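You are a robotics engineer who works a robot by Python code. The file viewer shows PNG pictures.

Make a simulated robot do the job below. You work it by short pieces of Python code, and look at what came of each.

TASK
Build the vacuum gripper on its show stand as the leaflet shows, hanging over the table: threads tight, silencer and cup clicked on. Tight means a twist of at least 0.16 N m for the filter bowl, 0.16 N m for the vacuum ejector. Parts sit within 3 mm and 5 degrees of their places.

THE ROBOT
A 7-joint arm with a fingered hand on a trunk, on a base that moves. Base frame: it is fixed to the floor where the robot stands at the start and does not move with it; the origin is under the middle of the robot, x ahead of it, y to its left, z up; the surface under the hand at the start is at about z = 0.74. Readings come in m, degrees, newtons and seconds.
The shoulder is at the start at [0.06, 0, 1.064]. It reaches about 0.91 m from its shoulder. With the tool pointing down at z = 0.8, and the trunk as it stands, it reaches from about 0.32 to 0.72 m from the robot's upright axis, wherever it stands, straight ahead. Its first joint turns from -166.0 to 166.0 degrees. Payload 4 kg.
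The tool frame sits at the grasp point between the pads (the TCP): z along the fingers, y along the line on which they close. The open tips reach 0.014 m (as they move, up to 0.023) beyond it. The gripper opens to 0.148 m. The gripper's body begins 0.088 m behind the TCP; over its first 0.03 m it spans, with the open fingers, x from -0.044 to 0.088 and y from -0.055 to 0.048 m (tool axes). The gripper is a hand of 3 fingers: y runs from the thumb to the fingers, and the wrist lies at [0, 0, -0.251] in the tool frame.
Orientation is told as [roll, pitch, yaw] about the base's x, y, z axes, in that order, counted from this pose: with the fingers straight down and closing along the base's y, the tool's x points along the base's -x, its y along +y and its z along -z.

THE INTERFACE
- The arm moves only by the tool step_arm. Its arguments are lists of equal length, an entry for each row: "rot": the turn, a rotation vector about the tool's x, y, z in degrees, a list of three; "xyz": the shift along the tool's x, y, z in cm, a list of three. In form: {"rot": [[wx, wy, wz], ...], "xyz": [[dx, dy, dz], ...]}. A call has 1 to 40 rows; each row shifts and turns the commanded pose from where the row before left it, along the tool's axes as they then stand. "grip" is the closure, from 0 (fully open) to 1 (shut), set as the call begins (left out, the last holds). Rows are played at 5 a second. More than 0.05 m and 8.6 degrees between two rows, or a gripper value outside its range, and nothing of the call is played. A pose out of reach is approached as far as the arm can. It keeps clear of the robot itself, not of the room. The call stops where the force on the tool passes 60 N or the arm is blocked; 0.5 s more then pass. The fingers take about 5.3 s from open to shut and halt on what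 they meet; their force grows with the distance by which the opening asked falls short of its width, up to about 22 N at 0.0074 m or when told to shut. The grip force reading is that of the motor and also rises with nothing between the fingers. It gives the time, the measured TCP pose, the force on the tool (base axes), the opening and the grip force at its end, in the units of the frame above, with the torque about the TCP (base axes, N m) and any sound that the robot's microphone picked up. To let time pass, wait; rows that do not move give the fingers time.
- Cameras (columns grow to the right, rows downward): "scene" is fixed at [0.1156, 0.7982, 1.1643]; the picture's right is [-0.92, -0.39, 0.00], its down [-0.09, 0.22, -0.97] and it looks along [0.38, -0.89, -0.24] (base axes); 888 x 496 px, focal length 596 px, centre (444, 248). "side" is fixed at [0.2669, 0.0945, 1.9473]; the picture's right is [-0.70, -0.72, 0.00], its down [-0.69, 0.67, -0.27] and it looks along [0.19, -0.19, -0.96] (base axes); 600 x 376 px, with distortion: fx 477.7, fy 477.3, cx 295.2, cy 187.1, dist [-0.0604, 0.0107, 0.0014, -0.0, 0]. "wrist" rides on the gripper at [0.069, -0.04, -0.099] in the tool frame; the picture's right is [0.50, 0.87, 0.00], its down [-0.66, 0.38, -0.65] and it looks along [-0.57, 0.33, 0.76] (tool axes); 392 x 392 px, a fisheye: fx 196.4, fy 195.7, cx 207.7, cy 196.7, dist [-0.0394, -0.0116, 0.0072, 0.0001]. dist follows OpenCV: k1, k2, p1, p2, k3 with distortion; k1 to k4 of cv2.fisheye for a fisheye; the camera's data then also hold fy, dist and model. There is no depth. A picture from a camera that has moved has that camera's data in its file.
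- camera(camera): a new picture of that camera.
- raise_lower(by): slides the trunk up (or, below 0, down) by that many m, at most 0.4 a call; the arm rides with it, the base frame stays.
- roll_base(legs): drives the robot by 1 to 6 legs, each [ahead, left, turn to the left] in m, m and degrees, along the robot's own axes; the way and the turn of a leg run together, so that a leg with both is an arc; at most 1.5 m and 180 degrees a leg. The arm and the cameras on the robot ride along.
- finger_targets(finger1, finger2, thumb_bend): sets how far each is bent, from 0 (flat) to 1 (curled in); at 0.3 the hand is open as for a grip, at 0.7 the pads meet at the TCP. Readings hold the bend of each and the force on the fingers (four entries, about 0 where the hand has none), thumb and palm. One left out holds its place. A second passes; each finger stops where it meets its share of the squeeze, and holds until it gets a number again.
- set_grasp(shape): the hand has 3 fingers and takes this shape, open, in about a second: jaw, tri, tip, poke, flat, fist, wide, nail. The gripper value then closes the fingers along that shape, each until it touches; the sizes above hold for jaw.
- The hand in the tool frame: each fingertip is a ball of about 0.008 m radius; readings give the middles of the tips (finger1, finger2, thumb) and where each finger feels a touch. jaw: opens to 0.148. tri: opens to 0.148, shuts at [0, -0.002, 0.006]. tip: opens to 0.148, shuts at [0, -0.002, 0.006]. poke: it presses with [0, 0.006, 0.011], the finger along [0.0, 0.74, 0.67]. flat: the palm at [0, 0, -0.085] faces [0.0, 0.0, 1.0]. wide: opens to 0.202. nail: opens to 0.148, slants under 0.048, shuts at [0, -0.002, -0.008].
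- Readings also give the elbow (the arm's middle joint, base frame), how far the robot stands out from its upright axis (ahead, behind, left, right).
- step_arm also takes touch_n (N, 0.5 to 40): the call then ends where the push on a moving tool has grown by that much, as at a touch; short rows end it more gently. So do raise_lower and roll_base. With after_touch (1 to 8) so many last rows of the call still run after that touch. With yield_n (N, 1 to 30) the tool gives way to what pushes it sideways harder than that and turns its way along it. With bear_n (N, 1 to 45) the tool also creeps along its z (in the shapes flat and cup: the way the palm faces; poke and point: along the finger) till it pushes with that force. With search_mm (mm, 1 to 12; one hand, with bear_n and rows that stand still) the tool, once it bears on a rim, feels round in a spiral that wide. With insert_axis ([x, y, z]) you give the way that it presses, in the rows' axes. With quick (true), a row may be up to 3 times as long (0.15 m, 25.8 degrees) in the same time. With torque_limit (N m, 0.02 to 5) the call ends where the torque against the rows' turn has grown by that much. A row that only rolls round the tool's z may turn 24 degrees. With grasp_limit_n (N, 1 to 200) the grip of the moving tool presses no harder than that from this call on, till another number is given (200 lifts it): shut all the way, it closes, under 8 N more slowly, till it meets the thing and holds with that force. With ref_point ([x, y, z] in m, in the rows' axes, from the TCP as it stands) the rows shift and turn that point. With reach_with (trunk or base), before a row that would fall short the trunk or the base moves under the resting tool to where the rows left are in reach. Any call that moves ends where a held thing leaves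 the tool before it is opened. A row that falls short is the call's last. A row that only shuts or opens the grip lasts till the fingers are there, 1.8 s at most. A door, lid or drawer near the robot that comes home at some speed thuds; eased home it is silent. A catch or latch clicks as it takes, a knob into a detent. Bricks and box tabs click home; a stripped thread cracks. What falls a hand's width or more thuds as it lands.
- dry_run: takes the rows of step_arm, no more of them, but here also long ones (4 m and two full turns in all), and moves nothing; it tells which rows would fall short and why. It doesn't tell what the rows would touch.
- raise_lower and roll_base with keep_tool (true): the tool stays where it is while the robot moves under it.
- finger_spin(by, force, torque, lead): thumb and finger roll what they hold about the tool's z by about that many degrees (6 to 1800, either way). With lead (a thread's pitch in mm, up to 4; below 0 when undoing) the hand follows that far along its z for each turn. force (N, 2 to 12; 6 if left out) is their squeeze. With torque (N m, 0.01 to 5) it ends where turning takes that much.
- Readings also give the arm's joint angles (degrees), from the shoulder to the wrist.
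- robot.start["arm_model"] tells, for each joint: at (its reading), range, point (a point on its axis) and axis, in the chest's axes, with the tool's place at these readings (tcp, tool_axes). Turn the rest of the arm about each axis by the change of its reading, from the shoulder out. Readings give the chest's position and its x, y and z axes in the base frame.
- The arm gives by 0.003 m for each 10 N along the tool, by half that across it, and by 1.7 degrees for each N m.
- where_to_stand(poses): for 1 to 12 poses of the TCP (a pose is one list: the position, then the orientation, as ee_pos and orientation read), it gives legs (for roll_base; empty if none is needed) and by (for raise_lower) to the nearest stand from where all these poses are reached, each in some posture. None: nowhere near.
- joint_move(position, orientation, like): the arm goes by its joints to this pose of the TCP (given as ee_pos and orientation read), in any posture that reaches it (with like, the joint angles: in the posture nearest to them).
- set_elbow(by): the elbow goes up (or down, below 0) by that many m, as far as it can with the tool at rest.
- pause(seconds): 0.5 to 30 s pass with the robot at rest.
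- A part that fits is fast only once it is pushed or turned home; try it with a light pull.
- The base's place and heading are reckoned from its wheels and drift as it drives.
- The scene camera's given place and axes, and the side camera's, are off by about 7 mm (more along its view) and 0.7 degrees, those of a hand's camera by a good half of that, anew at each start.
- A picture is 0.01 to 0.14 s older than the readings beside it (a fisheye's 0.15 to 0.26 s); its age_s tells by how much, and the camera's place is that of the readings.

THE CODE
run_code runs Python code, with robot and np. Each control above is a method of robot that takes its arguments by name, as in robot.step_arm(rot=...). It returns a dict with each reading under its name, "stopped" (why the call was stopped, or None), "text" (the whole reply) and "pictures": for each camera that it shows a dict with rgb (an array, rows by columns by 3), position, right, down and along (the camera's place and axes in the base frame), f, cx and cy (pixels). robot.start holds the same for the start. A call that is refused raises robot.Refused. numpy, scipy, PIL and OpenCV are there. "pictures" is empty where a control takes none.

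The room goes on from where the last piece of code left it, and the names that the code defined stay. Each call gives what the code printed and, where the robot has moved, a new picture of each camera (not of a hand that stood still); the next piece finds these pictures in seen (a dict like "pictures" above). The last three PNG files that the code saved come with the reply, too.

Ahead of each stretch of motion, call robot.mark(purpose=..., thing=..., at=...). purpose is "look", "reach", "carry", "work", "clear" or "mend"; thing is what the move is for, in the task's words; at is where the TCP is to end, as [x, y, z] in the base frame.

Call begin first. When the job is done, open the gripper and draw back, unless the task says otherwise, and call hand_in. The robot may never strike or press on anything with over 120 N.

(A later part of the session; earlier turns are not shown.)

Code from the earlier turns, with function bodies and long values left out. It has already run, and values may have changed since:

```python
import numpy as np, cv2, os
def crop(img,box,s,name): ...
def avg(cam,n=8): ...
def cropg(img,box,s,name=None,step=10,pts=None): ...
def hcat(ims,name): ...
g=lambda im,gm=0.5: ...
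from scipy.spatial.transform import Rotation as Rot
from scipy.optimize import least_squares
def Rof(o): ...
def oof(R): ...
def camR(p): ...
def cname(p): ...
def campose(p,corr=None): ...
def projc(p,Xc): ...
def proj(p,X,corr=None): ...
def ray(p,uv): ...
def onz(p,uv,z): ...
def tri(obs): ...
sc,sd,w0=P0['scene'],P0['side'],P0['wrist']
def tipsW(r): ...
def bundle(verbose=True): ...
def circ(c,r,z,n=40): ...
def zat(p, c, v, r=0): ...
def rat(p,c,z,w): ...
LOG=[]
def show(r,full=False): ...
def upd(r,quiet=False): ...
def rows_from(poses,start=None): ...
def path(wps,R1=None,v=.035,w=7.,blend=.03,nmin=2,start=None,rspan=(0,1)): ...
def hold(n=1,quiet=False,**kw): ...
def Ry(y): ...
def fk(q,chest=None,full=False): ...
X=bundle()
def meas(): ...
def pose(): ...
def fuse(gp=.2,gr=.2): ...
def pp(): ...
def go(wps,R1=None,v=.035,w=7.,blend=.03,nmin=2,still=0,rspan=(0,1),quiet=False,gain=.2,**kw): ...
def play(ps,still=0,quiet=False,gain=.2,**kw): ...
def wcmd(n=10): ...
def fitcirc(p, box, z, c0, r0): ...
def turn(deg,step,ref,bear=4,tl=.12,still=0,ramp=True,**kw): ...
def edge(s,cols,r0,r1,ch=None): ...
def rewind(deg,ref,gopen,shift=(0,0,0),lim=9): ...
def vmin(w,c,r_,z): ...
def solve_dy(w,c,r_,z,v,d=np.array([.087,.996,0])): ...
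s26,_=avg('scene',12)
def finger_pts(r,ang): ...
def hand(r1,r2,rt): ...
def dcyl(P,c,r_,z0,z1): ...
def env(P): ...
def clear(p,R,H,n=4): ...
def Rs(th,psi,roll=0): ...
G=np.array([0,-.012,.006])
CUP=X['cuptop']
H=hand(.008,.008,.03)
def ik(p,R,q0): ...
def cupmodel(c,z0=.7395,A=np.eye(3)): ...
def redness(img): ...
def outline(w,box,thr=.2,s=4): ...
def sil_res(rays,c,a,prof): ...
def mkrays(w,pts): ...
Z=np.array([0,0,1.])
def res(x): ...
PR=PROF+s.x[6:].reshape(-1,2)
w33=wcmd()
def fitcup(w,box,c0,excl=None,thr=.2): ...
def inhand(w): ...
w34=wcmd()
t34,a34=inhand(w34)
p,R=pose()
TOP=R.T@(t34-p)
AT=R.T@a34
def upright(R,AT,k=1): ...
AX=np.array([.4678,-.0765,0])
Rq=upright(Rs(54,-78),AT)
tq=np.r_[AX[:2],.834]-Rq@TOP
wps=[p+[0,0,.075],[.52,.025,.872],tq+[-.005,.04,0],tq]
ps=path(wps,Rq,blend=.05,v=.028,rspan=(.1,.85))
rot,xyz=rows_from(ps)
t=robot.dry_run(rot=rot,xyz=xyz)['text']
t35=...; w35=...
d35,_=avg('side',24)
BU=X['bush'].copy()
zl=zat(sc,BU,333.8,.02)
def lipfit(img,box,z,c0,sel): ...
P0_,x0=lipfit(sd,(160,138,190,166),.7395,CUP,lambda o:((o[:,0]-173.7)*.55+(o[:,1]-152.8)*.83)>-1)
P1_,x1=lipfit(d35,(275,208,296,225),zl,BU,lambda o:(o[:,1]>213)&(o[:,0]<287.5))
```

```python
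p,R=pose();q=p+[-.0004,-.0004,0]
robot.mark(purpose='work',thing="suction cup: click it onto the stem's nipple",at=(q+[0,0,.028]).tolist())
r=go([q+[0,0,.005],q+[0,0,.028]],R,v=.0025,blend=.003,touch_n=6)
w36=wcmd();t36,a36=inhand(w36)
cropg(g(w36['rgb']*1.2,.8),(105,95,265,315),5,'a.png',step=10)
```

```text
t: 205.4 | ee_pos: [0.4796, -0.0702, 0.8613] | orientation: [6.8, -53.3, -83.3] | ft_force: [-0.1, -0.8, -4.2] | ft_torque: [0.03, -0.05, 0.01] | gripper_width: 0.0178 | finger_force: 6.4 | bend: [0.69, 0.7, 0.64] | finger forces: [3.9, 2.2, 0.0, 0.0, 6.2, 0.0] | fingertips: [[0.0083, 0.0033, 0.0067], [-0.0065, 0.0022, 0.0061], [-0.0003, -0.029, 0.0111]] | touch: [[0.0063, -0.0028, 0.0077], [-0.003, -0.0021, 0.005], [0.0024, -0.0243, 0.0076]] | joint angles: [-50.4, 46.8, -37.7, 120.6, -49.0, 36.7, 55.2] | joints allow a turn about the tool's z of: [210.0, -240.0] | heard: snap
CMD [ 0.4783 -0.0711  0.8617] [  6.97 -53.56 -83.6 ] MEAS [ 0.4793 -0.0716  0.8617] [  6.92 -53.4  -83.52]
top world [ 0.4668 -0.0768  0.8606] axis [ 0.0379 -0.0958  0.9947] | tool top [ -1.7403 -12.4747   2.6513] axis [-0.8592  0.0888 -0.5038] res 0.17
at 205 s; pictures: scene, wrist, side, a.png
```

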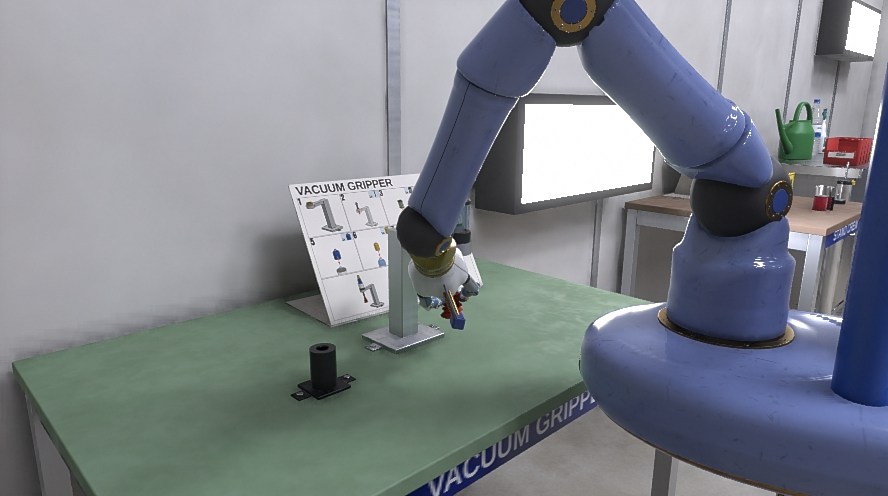

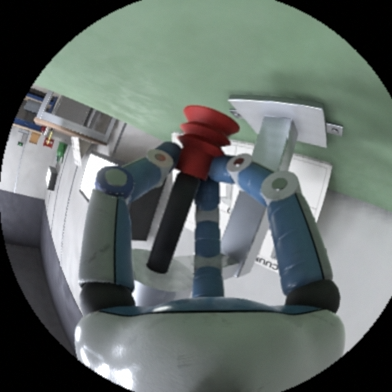

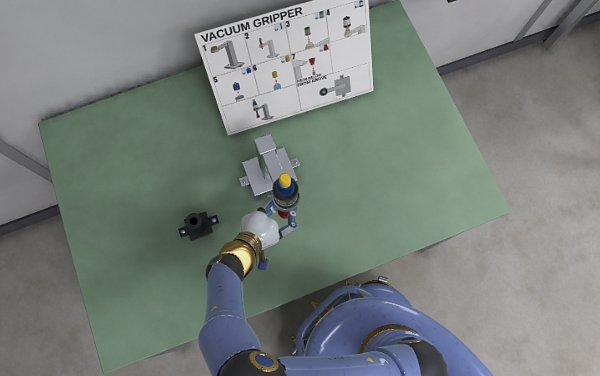

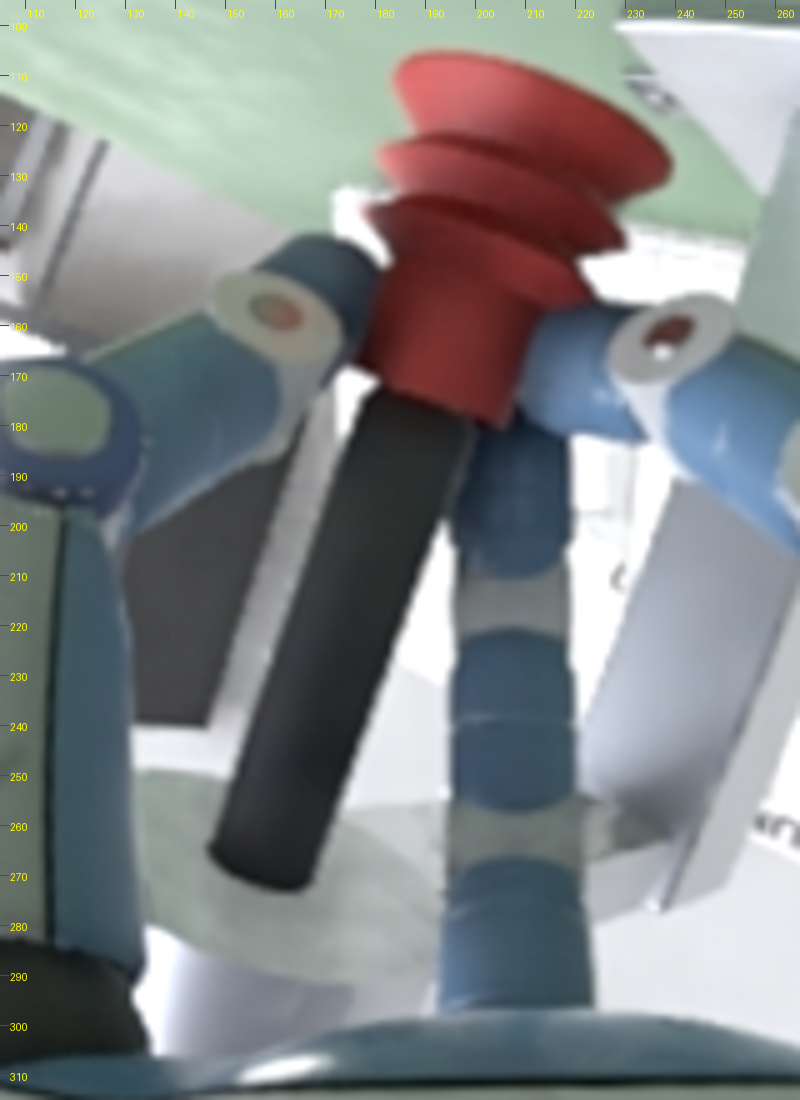

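```python
p,R=pose()
robot.mark(purpose='work',thing='suction cup: light pull check',at=(p-[0,0,.004]).tolist())
r=go([p-[0,0,.004]],R,nmin=4,still=3)
w37=wcmd();t37,a37=inhand(w37)
hcat([cropg(g(w['rgb']*1.2,.8),(135,95,255,285),6,step=10) for w in (w36,w37)],'a.png')
```

```text
t: 206.8 | ee_pos: [0.4795, -0.0712, 0.8588] | orientation: [6.6, -53.4, -83.3] | ft_force: [0.3, -1.4, 2.9] | mean force: [0.57, -1.43, 2.3] | ft_torque: [-0.01, -0.02, 0.02] | gripper_width: 0.0178 | finger_force: 7.9 | bend: [0.7, 0.7, 0.64] | finger forces: [5.5, 3.4, 0.1, 0.1, 6.4, 0.1] | fingertips: [[0.0082, 0.0025, 0.0057], [-0.0068, 0.0023, 0.0051], [-0.0002, -0.028, 0.0108]] | touch: [[0.0083, -0.0008, 0.0069], [-0.0037, -0.0013, 0.0046], [0.0017, -0.0234, 0.0079]] | joint angles: [-50.4, 47.1, -37.6, 120.6, -49.0, 36.6, 55.4] | joints allow a turn about the tool's z of: [210.0, -240.0]
CMD [ 0.4784 -0.0712  0.8579] [  6.91 -53.55 -83.55] MEAS [ 0.4787 -0.0718  0.8588] [  6.68 -53.5  -83.35]
top world [ 0.467  -0.0767  0.8585] axis [ 0.0424 -0.0881  0.9952] | tool top [ -2.9769 -12.1864   1.512 ] axis [-0.8554  0.0942 -0.5094] res 0.19
at 207 s; pictures: scene, wrist, side, a.png
```

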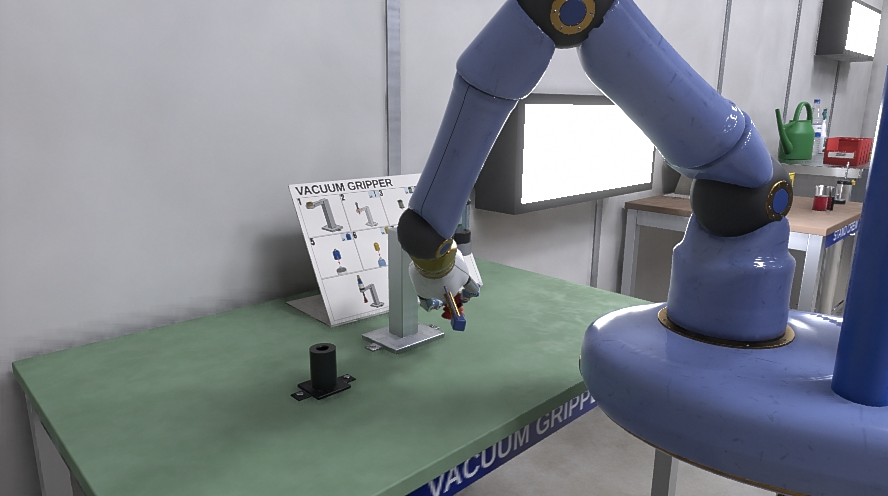

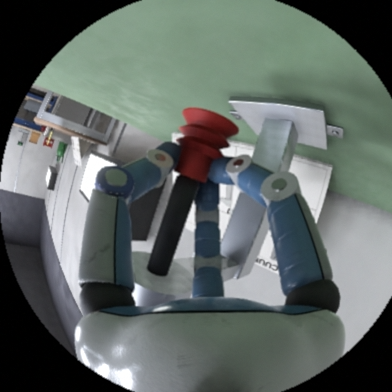

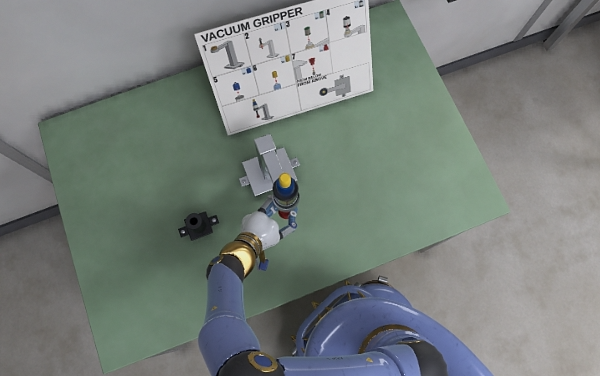

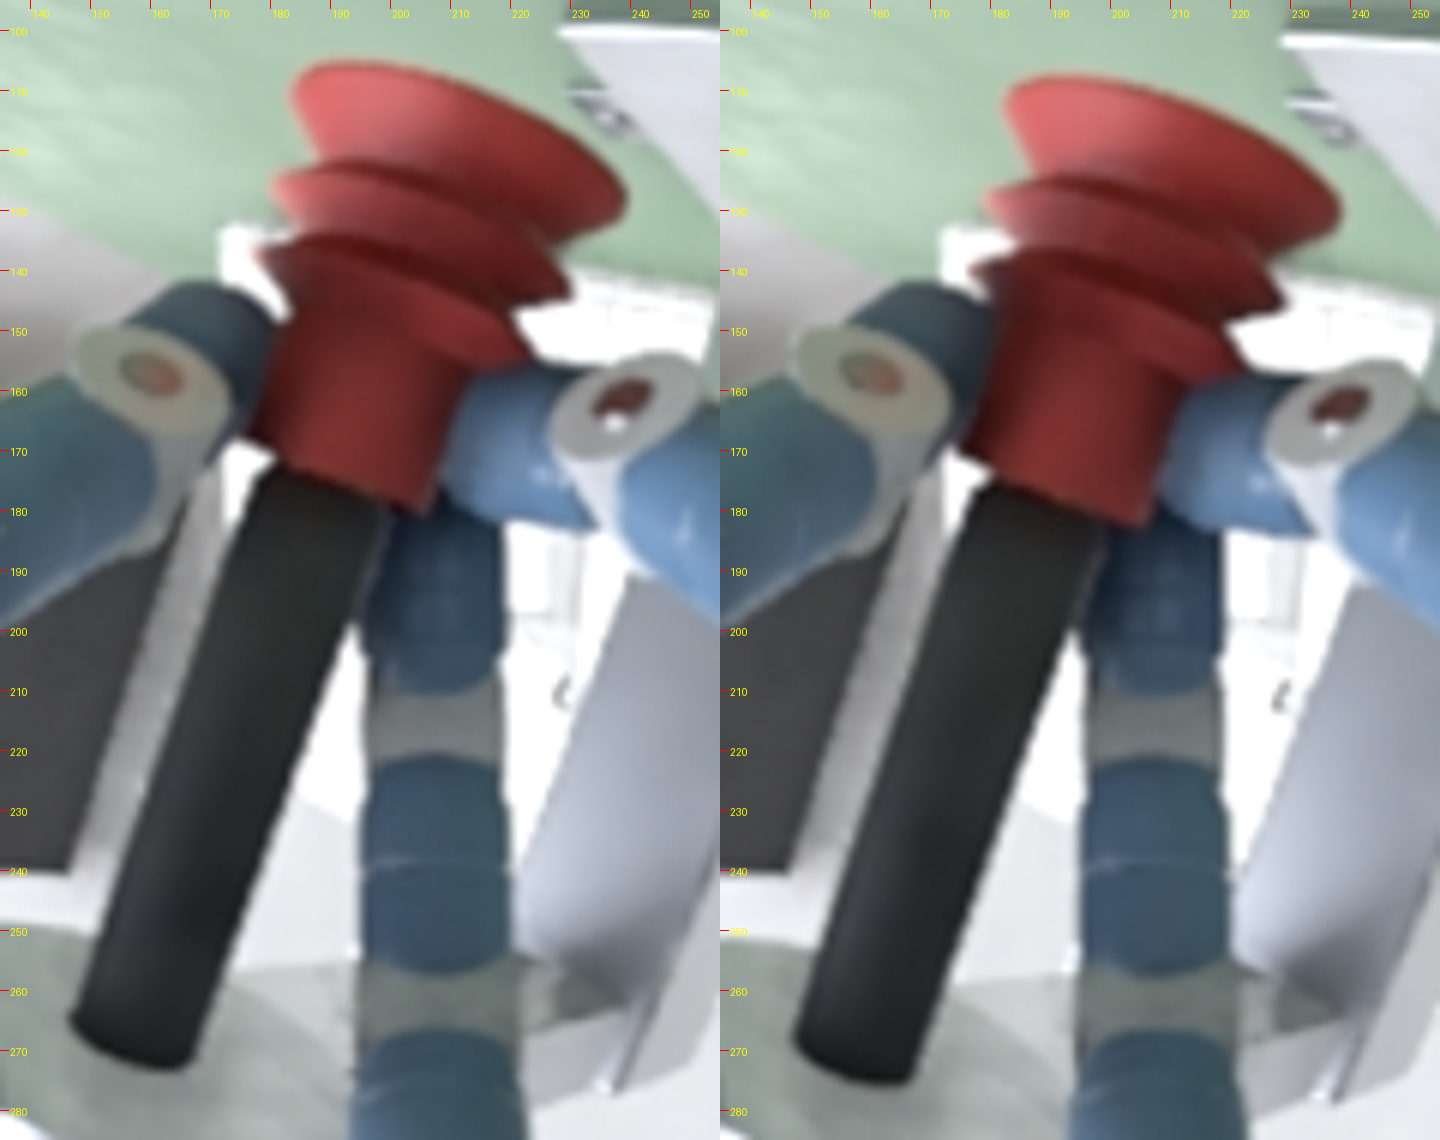

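```python
p,R=pose()
f=np.array([np.cos(np.radians(-78)),np.sin(np.radians(-78)),0]);l=np.cross(Z,f)
end=np.array([.58,.15,1.0])
robot.mark(purpose='clear',thing='suction cup',at=end.tolist())
r=upd(robot.finger_targets(thumb_bend=.48))
wps=[p+l*.008,p+l*.010-f*.03,p+l*.02-f*.085+Z*.015]
H2=hand(.008,.008,.045)
ps=path(wps,R,v=.014,blend=.004);print(sorted(clear(a,b,H2,1)[0] for a,b in ps)[:4])
ps2=path([end],R,start=ps[-1]);print([clear(a,b,hand(.03+.006*i,.03+.006*i,.08),1)[0] for i,(a,b) in enumerate(ps2)])
if r['finger forces'][4]<.5:
    r=play(ps)
    if not r['stopped']:
        r=go([end],R,v=.02,grip=0.0)
        if r['gripper_width']<.14: r=hold(1,grip=0.0)
```

```text
t: 208.1 | ee_pos: [0.4784, -0.0724, 0.8585] | orientation: [6.6, -53.3, -83.3] | ft_force: [2.4, -0.5, -0.4] | mean force: [1.55, -0.23, 0.66] | ft_torque: [0.01, 0.0, 0.03] | gripper_width: 0.0416 | finger_force: 1.1 | bend: [0.71, 0.69, 0.51] | finger forces: [2.3, 0.1, 0.1, 0.1, 0.1, 0.0] | fingertips: [[0.0076, 0.0012, 0.0064], [-0.0079, 0.0051, 0.0062], [0.0002, -0.0549, 0.0093]] | touch: [[0.006, -0.0037, 0.005], -, -] | joint angles: [-50.4, 47.2, -37.6, 120.6, -49.0, 36.5, 55.5]
[(2.7, 'f2', 'stem'), (7.6, 'f2', 'stem'), (10.2, 'f2', 'stem'), (17.6, 'f2', 'stem')]
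[(57.2, 'f2', 'stack'), (66.6, 'f2', 'stack'), (82.4, 'th', 'stack'), (87.7, 'f1', 'holder'), (96.4, 'f1', 'holder'), (110.9, 'f1', 'holder'), (129.7, 'f1', 'holder'), (143.5, 'f1', 'holder'), (147.3, 'f1', 'holder')]
t: 210.4 | ee_pos: [0.4796, 0.0159, 0.8731] | orientation: [6.7, -53.3, -83.3] | ft_force: [0.2, 0.4, 0.1] | ft_torque: [-0.02, -0.01, -0.02] | gripper_width: 0.0322 | finger_force: 0.0 | bend: [0.72, 0.69, 0.48] | finger forces: [0.1, 0.0, 0.0, 0.1, 0.0, 0.0] | fingertips: [[0.0055, -0.0021, 0.0038], [-0.0079, 0.0051, 0.0062], [-0.0004, -0.0491, 0.0067]] | joint angles: [-55.0, 45.4, -31.1, 112.9, -40.7, 49.9, 52.3] | joints allow a turn about the tool's z of: [200.0, -240.0]
CMD [0.4802 0.016  0.873 ] [  6.87 -53.52 -83.52] MEAS [0.4799 0.0156 0.8733] [  6.73 -53.4  -83.39]
t: 213.8 | ee_pos: [0.5796, 0.1494, 0.9994] | orientation: [6.6, -53.4, -83.2] | ft_force: [0.5, -1.2, 0.6] | ft_torque: [-0.01, 0.01, 0.02] | gripper_width: 0.1477 | finger_force: 0.1 | bend: [0.3, 0.3, 0.3] | finger forces: [0.0, 0.0, 0.1, 0.1, 0.0, 0.0] | fingertips: [[0.0712, 0.041, 0.0067], [-0.0706, 0.041, 0.0061], [-0.0007, -0.0822, 0.0056]] | joint angles: [-50.3, 50.5, -25.5, 68.4, -31.8, 82.8, 30.0] | joints allow a turn about the tool's z of: [190.0, -210.0]
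CMD [0.5799 0.1498 1.0001] [  6.86 -53.53 -83.5 ] MEAS [0.5793 0.1491 1.0003] [  6.65 -53.46 -83.29]
at 214 s; pictures: scene, wrist, side
```

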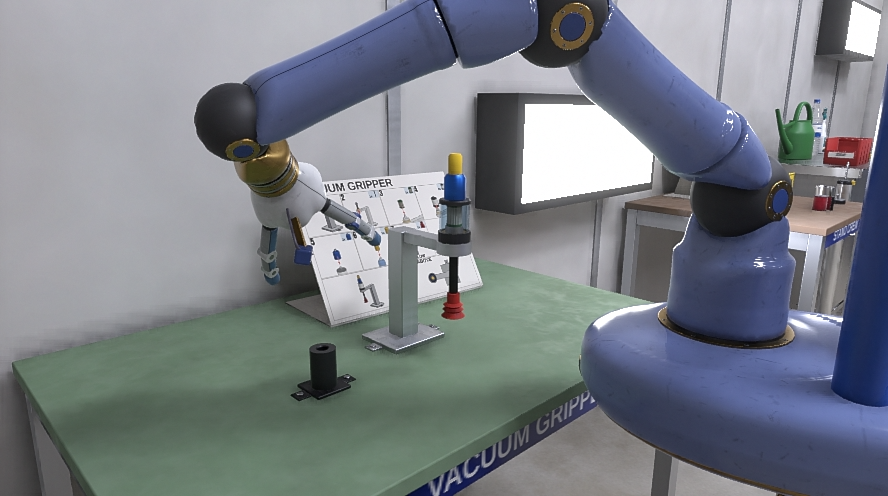

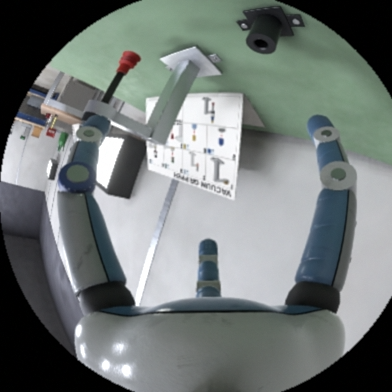

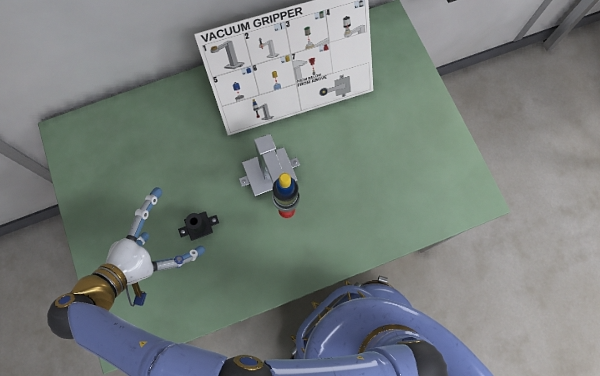

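```python
s40,_=avg('scene',16);d40,_=avg('side',16);w40=wcmd(12)
hcat([cropg(s40['rgb'],(420,145,490,328),7,step=10),cropg(s26['rgb'],(420,145,490,328),7,step=10),cropg(w40['rgb'],(92,42,152,112),9,step=10)],'a.png')
rs_=mkrays(s40,outline(s40,(436,286,472,325))[::4])
o=outline(d40,(275,206,300,225),.15);rd_=mkrays(d40,o[o[:,1]>212.5][::4])
rw_=mkrays(w40,outline(w40,(110,44,148,80))[::4])
def ax(x): a=np.array([x[3],x[4],1.]);return a/np.linalg.norm(a)
def res(x):
    c=x[:3]-ax(x)*PR[-1,1]
    return np.r_[sil_res(rs_,c,ax(x),PR)/.6,sil_res(rd_,c,ax(x),PR)/.8,sil_res(rw_,c+x[5:8],ax(x),PR)/.6,x[5:8]/.003,(x[:2]-BU[:2])/.0007]
s=least_squares(res,np.r_[BU[:2],.858,0,0,0,0,0],x_scale=[.001]*3+[.03]*2+[.001]*3,loss='soft_l1')
print('cup top',s.x[:3],'offset mm',(s.x[:2]-BU[:2])*1000,'tilt deg',np.degrees(s.x[3:5]),'shoulder z .858')
print('silencer top',zat(sc,BU,153.6))
print([ (r['t'],l) for r in LOG for l in r['text'].split('\n') if 'heard' in l], max(np.linalg.norm(r['ft_force']) for r in LOG))
```

```text
cup top [ 0.4678 -0.076   0.8573] offset mm [ 0.4454 -0.7955] tilt deg [ 0.3381 -1.3307] shoulder z .858
silencer top 1.0889991416252098
[(180.8, 'heard: snap'), (205.4, 'heard: snap')] 4.788527957525151
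at 214 s; pictures: a.png
```

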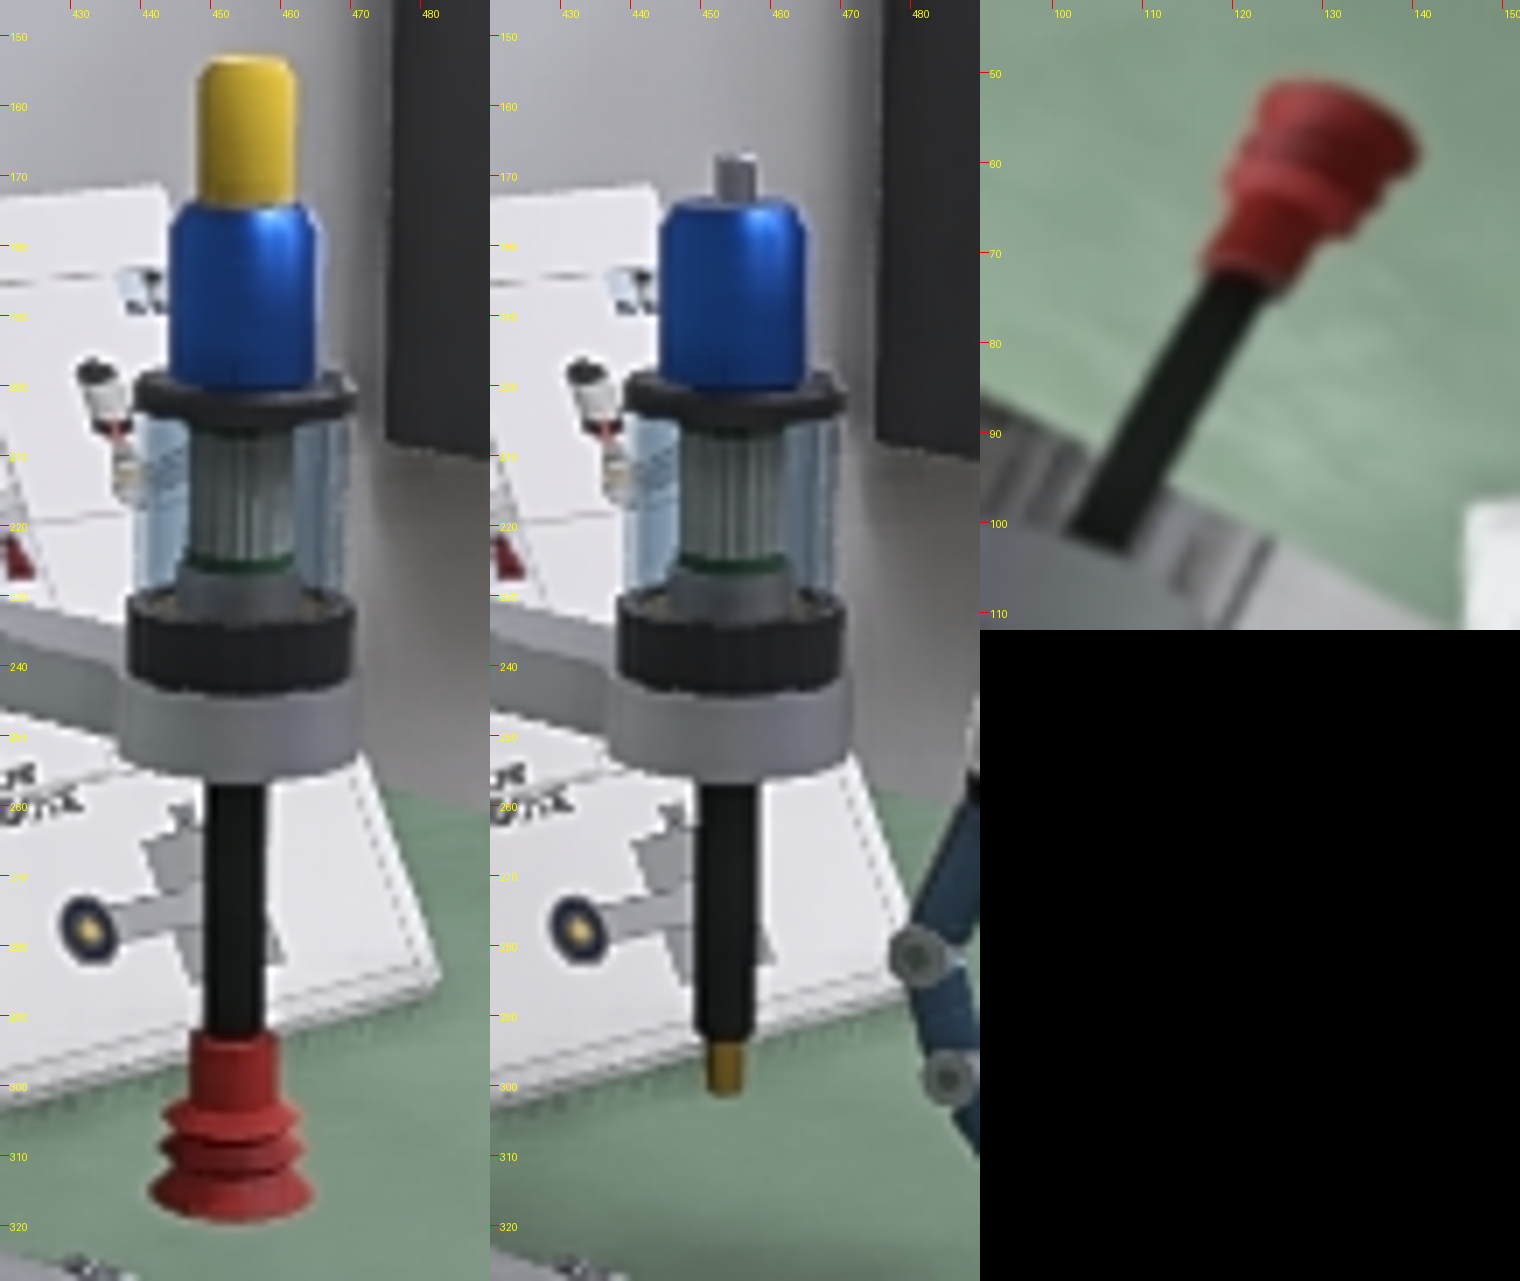

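Request:
hand_in()

```text
Handed in.
```

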